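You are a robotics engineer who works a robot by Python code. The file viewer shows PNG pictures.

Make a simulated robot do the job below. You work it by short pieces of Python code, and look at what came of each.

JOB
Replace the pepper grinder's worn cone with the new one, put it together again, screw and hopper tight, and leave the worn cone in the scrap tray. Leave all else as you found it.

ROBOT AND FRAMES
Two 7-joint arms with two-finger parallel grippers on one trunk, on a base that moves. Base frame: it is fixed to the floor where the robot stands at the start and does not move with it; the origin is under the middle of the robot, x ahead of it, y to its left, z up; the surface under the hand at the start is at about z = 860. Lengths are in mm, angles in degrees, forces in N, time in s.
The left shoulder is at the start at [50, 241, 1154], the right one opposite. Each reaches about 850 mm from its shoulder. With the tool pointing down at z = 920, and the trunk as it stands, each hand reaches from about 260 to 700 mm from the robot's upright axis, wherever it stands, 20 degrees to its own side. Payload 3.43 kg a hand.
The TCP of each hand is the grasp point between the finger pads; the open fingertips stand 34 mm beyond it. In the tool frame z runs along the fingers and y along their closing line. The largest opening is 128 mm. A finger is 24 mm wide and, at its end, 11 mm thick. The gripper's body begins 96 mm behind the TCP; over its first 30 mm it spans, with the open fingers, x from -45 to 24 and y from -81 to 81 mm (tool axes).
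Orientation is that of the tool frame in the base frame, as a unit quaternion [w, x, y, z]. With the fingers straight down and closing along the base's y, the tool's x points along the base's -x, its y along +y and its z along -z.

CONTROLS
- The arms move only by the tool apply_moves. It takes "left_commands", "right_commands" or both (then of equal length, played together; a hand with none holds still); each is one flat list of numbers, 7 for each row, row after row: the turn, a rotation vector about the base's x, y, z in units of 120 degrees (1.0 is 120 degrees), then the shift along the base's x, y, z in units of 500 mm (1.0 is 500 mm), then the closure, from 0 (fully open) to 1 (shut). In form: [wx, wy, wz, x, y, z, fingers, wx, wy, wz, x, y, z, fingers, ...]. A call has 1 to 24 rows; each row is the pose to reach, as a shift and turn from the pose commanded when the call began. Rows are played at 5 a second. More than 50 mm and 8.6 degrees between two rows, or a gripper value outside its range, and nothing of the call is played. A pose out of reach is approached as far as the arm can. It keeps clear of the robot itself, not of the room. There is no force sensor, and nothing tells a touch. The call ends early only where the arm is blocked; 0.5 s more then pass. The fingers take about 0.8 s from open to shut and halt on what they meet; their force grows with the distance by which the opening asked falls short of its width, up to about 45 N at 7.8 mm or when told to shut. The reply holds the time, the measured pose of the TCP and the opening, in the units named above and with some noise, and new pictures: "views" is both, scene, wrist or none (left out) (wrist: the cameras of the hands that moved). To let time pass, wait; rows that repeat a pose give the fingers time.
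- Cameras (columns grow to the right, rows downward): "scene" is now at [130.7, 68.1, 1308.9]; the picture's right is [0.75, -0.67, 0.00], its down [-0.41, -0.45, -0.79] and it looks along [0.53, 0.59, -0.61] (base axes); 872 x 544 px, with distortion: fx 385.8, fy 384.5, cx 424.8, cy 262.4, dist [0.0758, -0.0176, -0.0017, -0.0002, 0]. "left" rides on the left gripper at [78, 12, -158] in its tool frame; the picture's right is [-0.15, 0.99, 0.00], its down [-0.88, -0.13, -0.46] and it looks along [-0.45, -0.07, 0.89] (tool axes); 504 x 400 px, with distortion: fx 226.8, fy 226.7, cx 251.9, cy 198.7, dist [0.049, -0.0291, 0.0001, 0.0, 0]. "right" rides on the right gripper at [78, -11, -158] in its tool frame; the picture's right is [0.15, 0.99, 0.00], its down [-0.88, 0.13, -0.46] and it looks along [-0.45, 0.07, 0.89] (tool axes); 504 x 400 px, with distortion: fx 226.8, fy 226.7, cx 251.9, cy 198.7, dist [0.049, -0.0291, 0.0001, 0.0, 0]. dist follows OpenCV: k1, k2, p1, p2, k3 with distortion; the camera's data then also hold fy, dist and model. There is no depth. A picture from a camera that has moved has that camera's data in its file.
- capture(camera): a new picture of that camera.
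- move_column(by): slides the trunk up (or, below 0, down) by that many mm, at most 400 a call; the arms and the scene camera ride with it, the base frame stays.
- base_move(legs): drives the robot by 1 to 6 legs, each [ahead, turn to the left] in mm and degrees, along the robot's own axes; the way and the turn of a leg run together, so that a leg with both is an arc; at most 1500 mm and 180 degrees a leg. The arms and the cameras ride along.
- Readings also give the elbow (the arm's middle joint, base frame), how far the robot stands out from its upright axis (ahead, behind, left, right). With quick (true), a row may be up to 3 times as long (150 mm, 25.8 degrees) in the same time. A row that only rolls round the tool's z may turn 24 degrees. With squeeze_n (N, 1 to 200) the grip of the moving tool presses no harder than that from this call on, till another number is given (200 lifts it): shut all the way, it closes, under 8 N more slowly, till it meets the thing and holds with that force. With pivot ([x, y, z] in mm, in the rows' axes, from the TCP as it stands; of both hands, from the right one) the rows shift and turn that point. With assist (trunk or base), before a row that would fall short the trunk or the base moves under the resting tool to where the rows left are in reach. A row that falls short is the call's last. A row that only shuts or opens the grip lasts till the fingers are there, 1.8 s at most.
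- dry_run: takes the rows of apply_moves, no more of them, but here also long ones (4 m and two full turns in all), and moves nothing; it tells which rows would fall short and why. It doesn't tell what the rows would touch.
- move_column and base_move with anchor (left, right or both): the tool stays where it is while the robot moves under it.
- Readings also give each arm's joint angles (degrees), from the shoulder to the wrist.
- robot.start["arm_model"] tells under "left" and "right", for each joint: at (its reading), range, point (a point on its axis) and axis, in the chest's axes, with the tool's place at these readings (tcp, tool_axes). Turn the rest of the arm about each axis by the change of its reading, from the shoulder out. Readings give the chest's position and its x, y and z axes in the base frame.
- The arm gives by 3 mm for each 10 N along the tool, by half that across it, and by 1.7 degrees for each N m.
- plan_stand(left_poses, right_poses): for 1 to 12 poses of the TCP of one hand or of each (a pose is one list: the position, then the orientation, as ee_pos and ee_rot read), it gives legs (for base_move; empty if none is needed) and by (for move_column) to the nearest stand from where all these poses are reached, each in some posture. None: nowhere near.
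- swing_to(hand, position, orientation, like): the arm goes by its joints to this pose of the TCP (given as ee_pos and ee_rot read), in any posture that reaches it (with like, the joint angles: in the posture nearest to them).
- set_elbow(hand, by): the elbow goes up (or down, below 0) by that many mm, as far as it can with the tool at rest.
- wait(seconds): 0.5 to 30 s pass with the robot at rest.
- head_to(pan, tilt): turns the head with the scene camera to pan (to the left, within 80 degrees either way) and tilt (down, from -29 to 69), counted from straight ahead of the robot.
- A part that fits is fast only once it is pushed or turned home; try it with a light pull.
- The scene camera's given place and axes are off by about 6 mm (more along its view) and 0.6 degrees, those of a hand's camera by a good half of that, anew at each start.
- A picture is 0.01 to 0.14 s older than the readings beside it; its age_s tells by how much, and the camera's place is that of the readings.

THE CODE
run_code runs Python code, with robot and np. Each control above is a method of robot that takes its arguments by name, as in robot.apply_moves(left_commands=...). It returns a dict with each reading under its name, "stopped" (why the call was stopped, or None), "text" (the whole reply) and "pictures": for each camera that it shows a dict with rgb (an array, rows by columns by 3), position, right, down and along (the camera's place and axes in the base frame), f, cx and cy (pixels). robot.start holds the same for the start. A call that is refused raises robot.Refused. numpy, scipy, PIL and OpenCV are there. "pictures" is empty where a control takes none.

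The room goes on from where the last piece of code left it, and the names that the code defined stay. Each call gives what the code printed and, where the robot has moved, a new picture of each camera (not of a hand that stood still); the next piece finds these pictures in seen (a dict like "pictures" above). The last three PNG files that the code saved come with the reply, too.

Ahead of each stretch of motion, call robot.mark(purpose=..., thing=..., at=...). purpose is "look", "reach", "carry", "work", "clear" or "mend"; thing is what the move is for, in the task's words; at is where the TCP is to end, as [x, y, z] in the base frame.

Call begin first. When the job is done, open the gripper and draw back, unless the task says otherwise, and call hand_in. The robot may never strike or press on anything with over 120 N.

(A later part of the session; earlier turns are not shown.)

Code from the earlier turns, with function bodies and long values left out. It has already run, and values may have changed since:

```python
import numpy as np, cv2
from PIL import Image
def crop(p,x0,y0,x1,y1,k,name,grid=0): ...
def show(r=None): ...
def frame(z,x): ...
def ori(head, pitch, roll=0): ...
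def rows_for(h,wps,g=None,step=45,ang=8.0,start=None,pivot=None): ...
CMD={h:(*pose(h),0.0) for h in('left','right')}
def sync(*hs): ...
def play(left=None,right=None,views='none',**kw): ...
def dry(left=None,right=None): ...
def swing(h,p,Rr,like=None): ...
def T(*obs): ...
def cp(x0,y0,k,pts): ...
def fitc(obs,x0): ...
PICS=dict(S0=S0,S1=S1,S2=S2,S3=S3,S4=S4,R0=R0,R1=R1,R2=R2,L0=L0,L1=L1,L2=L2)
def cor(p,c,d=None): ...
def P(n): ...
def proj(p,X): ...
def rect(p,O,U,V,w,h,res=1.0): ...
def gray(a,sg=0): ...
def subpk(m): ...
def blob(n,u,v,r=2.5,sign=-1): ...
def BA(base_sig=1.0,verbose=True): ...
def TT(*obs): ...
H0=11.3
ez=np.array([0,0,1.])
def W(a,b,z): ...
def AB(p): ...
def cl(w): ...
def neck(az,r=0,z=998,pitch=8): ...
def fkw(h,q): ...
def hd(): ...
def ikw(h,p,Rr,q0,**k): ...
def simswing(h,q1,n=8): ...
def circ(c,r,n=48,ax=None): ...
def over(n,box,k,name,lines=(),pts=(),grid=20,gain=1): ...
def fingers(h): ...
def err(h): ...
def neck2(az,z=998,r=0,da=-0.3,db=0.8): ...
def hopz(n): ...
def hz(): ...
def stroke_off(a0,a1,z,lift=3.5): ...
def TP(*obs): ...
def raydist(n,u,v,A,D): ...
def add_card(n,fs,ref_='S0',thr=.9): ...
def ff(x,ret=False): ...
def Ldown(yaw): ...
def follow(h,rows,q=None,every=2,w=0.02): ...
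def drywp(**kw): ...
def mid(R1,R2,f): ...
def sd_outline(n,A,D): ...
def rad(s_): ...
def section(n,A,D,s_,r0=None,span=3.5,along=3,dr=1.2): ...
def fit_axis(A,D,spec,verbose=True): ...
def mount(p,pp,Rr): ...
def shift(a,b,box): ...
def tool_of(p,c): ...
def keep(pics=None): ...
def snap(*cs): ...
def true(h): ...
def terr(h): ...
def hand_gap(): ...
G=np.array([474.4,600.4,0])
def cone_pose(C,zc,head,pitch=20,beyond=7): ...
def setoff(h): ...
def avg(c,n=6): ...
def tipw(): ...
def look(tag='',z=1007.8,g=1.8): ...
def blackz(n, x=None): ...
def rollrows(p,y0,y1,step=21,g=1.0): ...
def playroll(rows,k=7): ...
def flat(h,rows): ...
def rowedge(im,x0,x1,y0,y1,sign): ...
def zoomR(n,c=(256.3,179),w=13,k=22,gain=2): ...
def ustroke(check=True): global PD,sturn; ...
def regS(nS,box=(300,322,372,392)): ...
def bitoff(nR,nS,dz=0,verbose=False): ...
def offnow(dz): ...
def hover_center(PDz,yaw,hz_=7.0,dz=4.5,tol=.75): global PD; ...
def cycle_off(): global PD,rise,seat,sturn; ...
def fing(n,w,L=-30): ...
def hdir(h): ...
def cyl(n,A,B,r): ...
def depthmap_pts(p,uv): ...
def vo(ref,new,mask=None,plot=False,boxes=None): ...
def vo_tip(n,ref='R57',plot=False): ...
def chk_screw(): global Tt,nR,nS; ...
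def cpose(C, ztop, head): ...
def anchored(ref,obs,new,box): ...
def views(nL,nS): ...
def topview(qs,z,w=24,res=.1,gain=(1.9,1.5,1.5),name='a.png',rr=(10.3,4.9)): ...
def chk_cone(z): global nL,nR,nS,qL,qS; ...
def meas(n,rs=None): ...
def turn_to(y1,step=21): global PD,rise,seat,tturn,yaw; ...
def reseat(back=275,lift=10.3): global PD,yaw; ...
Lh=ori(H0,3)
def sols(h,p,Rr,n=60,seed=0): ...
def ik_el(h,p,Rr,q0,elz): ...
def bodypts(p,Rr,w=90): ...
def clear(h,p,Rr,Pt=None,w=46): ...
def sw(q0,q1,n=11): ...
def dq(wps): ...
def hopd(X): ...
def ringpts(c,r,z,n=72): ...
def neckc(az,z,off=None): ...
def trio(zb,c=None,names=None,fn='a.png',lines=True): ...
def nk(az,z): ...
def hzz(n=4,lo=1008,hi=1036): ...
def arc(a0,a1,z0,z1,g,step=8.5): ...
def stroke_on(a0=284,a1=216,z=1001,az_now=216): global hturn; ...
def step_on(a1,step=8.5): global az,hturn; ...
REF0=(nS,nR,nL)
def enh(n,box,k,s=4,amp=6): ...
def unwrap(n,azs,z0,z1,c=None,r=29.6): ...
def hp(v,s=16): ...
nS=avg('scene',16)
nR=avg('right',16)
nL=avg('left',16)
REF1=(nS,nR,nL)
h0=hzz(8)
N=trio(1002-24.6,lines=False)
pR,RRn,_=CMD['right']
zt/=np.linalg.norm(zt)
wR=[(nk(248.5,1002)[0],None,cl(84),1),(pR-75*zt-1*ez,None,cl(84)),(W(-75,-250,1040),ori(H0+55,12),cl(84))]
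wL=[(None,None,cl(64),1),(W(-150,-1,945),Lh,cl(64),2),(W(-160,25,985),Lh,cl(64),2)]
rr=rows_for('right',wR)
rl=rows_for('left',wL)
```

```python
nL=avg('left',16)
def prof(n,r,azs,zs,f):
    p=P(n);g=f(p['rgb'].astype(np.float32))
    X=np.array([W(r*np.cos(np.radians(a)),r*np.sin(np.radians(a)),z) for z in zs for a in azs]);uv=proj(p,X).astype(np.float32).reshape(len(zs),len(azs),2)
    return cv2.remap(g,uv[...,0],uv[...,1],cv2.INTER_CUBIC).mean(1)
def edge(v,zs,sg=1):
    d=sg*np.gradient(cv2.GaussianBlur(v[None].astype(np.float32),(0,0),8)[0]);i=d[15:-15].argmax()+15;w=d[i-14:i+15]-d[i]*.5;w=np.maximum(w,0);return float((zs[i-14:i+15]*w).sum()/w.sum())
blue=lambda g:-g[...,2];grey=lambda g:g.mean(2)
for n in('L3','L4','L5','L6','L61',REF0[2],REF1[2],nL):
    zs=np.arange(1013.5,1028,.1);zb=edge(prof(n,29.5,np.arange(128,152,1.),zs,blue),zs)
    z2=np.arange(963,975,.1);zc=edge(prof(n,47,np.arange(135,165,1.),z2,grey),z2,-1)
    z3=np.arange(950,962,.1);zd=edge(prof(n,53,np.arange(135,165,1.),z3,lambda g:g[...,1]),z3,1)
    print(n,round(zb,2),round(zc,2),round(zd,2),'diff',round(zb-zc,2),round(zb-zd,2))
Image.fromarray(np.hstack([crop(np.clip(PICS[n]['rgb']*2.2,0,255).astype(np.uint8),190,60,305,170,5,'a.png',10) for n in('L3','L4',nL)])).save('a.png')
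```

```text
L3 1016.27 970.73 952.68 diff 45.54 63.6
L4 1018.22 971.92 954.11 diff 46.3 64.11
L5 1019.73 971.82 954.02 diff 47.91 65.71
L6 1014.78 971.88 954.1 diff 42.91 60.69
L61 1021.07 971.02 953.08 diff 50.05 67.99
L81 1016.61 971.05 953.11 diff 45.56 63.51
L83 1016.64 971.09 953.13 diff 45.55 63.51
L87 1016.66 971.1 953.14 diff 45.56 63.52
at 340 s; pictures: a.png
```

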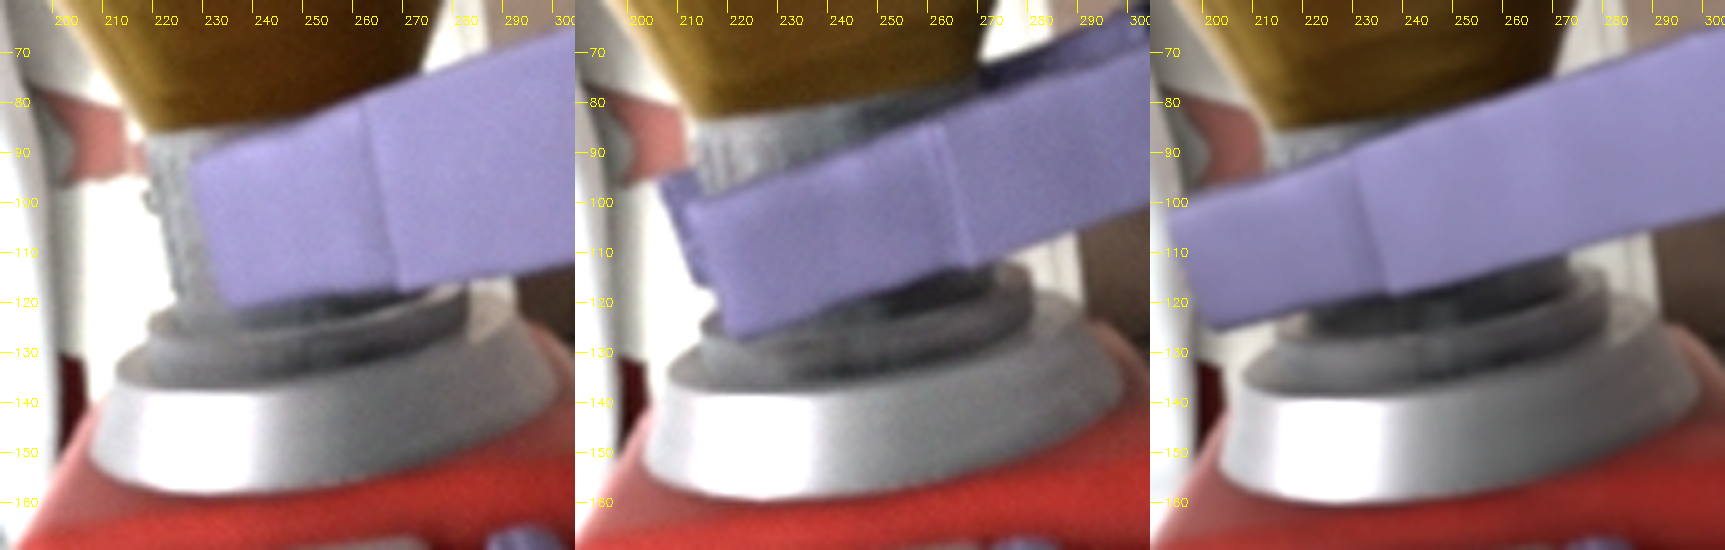

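```python
done=False
for endp,hd_,pt in((W(-165,120,1000),H0-22,10),(W(-160,130,1000),H0-15,15),(W(-150,130,990),H0-10,10),(W(-140,150,990),H0,10)):
    wL=[(None,None,cl(64),1),(W(-128,0,950),Lh,cl(64),1),(W(-135,20,980),ori(H0-3,5),cl(70),1),(endp,ori(hd_,pt),cl(84))]
    wR=[(nk(248.5,1002.5)[0],None,cl(84),1),(pR-80*zt-2*ez,None,cl(84),2),(W(-85,-230,1040),ori(H0+58,12),cl(84))]
    rr=rows_for('right',wR);rl=rows_for('left',wL)
    if 'every' in dry(left=rl,right=rr): done=True;break
if done:
    robot.mark(purpose='clear',thing='hopper and grinder',at=[float(x) for x in W(-85,-230,1040)])
    r=play(left=rl,right=rr);show()
    nS=avg('scene',8);print(nS)
    Image.fromarray(np.hstack([crop(np.clip(PICS[n]['rgb']*1.4,0,255).astype(np.uint8),190,190,450,410,3,'a.png',20) for n in('S4',nS)])).save('a.png')
```

```text
every row is in reach
t 342.1 stopped None
left [289.8, 684.1, 999.3] z [ 0.97 -0.18 -0.17] x [ 0.17 -0.03  0.98] w 83.9 q [58.3, 105.6, -119.0, 138.9, -92.0, -40.5, -32.8] elb [-113.3, 853.1, 1252.6]
right [436.7, 359.5, 1039.0] z [ 0.35  0.92 -0.2 ] x [0.07 0.19 0.98] w 84.4 q [82.7, 61.3, -113.2, 130.1, -48.3, -17.0, -60.4] elb [308.9, -134.6, 1194.7]
base [2.9, 318.0, 11.3] out [496.0, 280.0, 611.0, 569.0] chest [3.6, 320.7, 1225.6] [-396.0, 5.0]
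S133
at 342 s; pictures: scene, right, left, a.png
```

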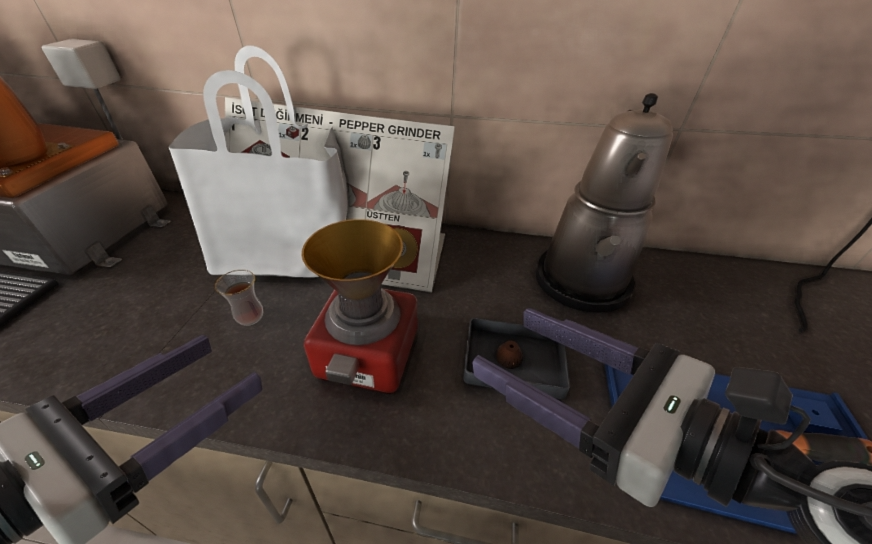

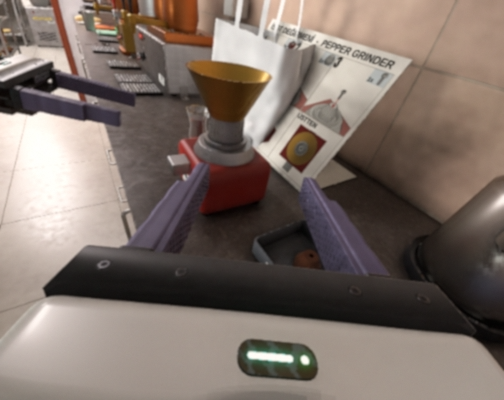

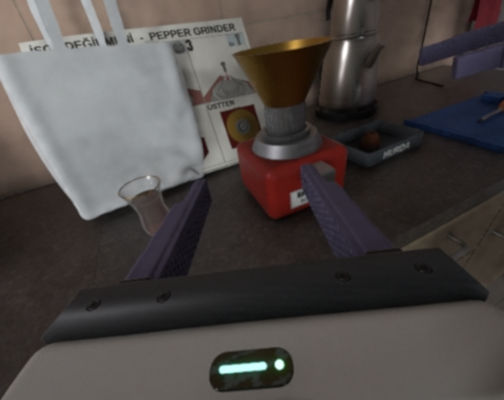

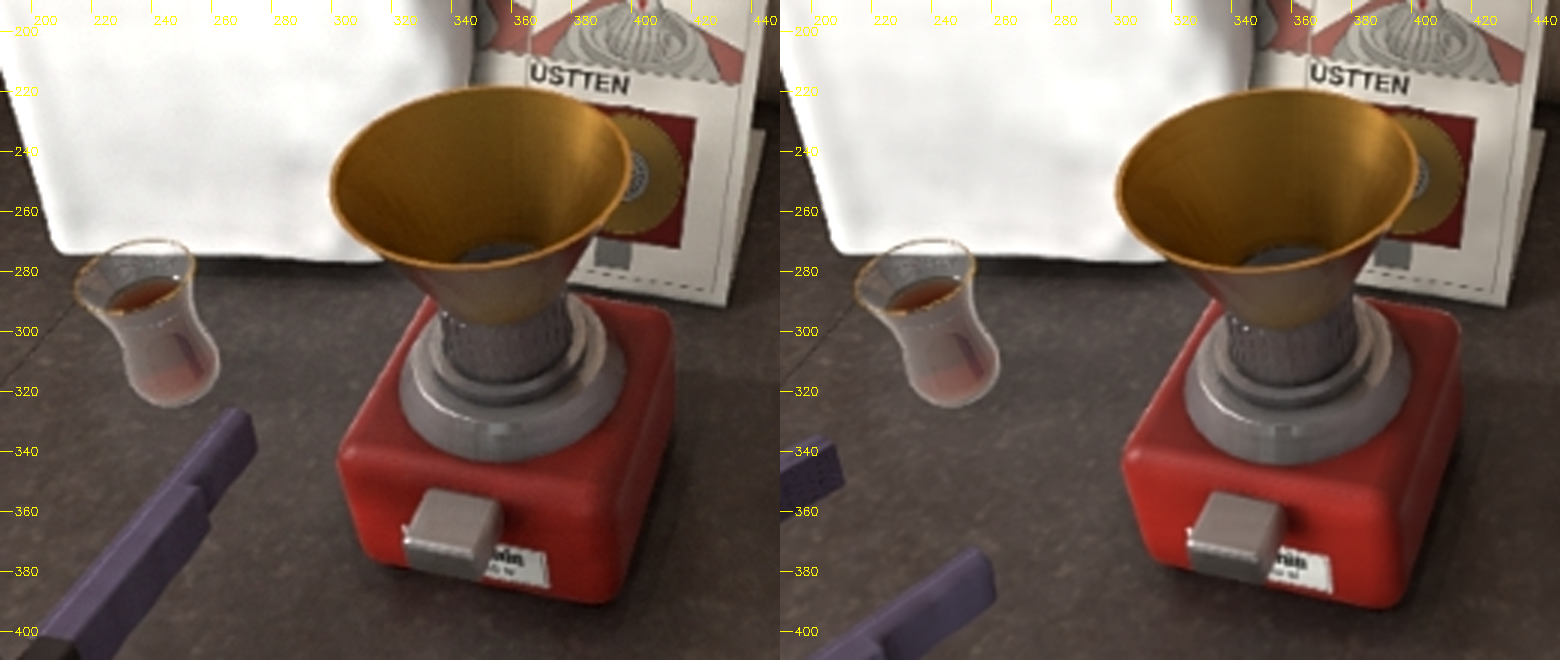

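```python
Image.fromarray(np.vstack([np.clip(PICS[n]['rgb']*1.3,0,255).astype(np.uint8) for n in('S4','S120',nS)])).save('a.png')
nL=avg('left',12);nR=avg('right',12)
Image.fromarray(np.hstack([crop(np.clip(PICS[nL]['rgb']*2.0,0,255).astype(np.uint8),225,25,435,225,4,'b.png'),crop(np.clip(PICS[nR]['rgb']*1.3,0,255).astype(np.uint8),150,50,360,250,4,'b.png')])).save('b.png')
```

```text
at 342 s; pictures: a.png, b.png
```

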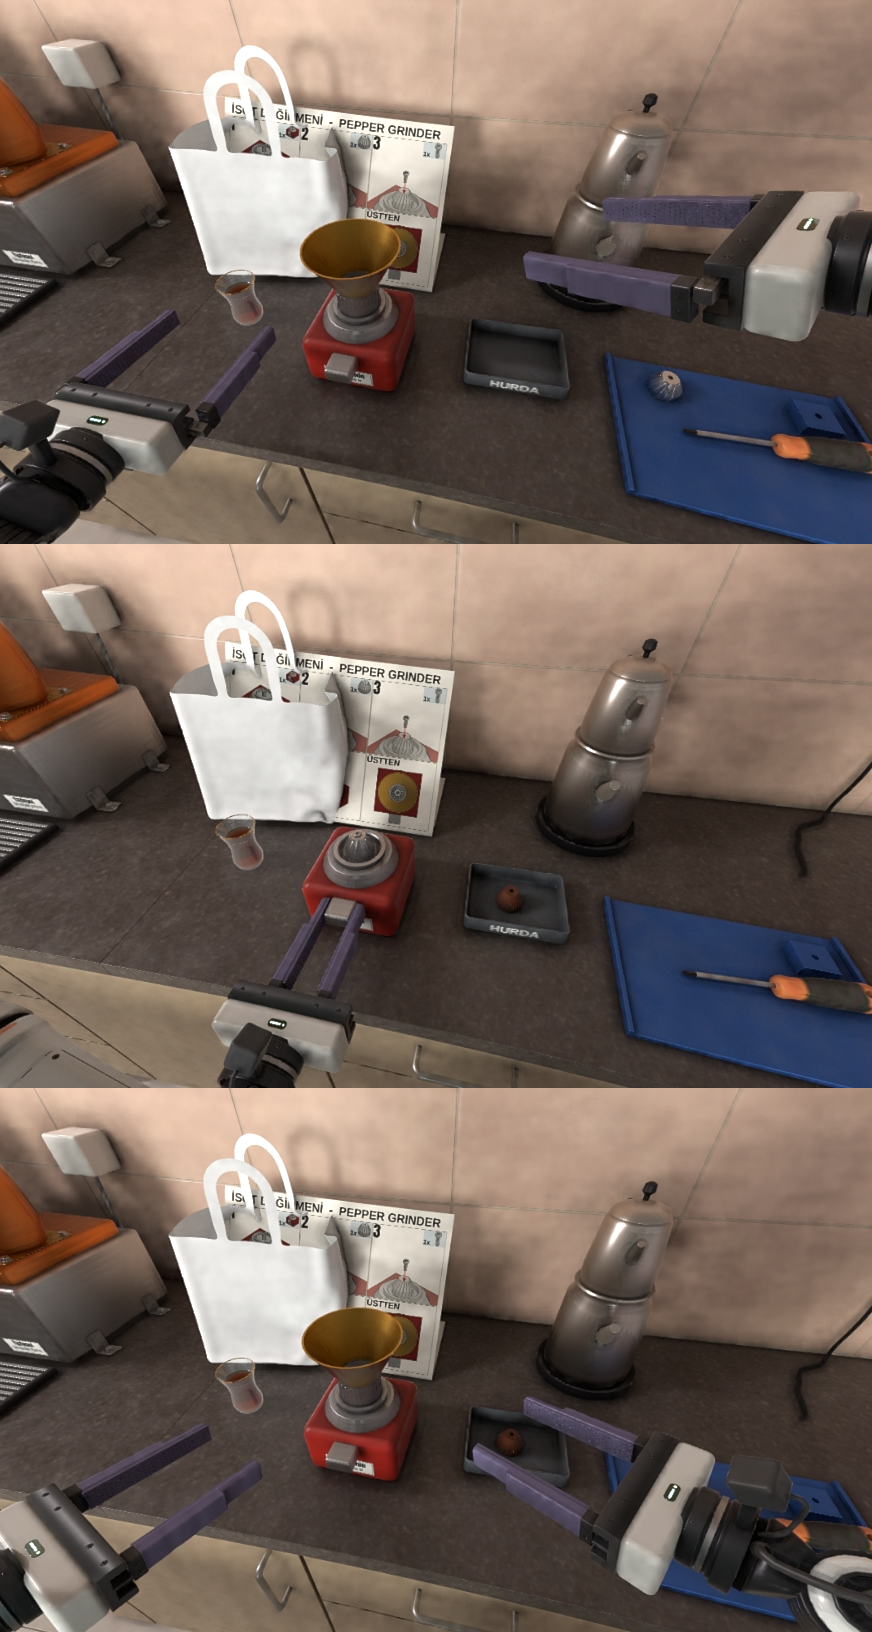

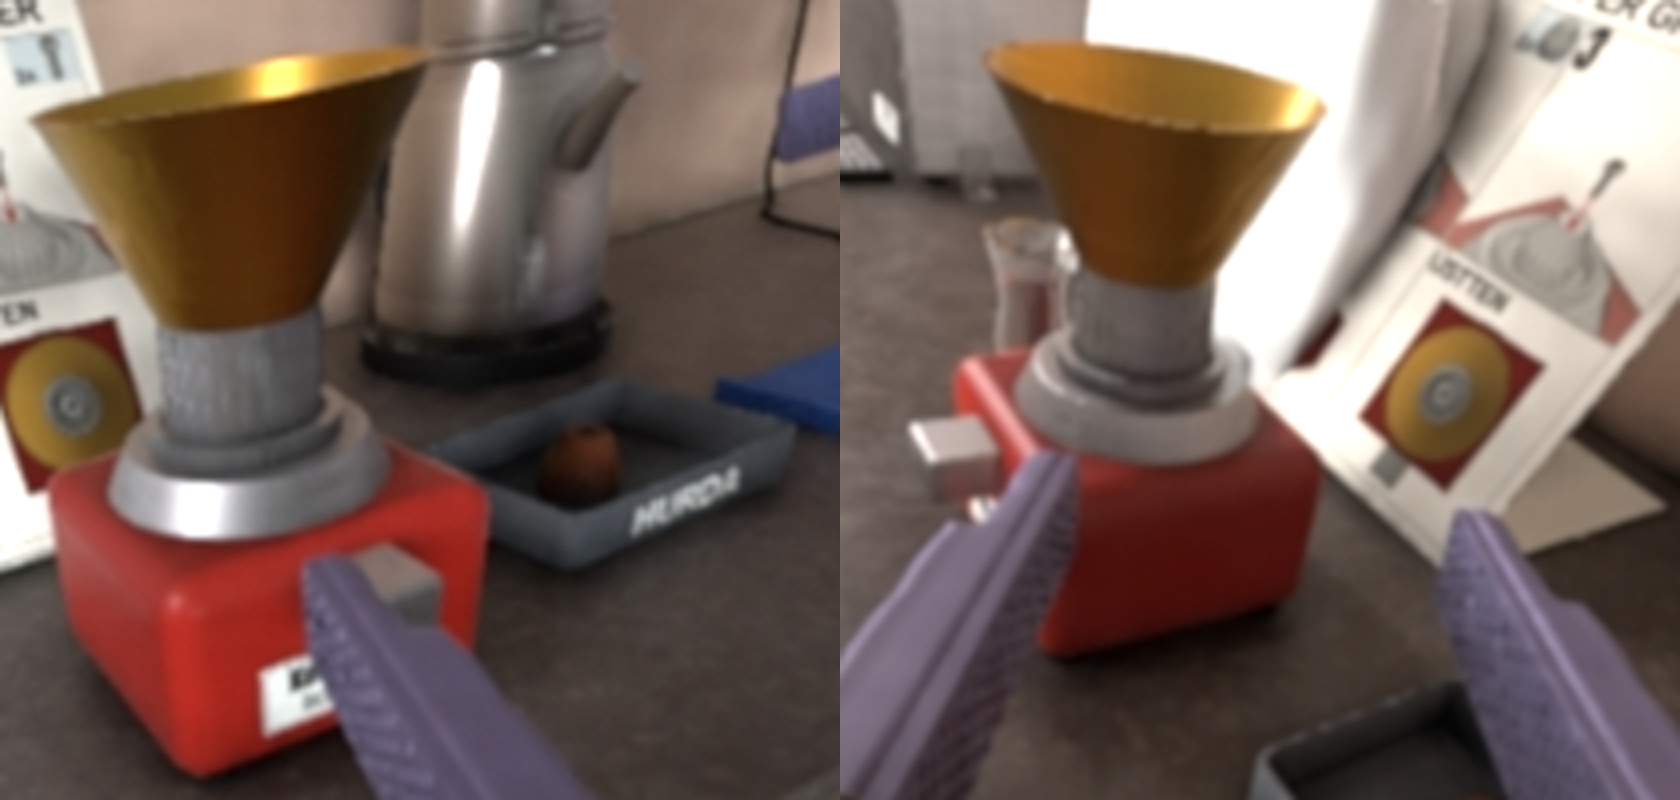

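Request:
hand_in()

```text
Handed in.
```

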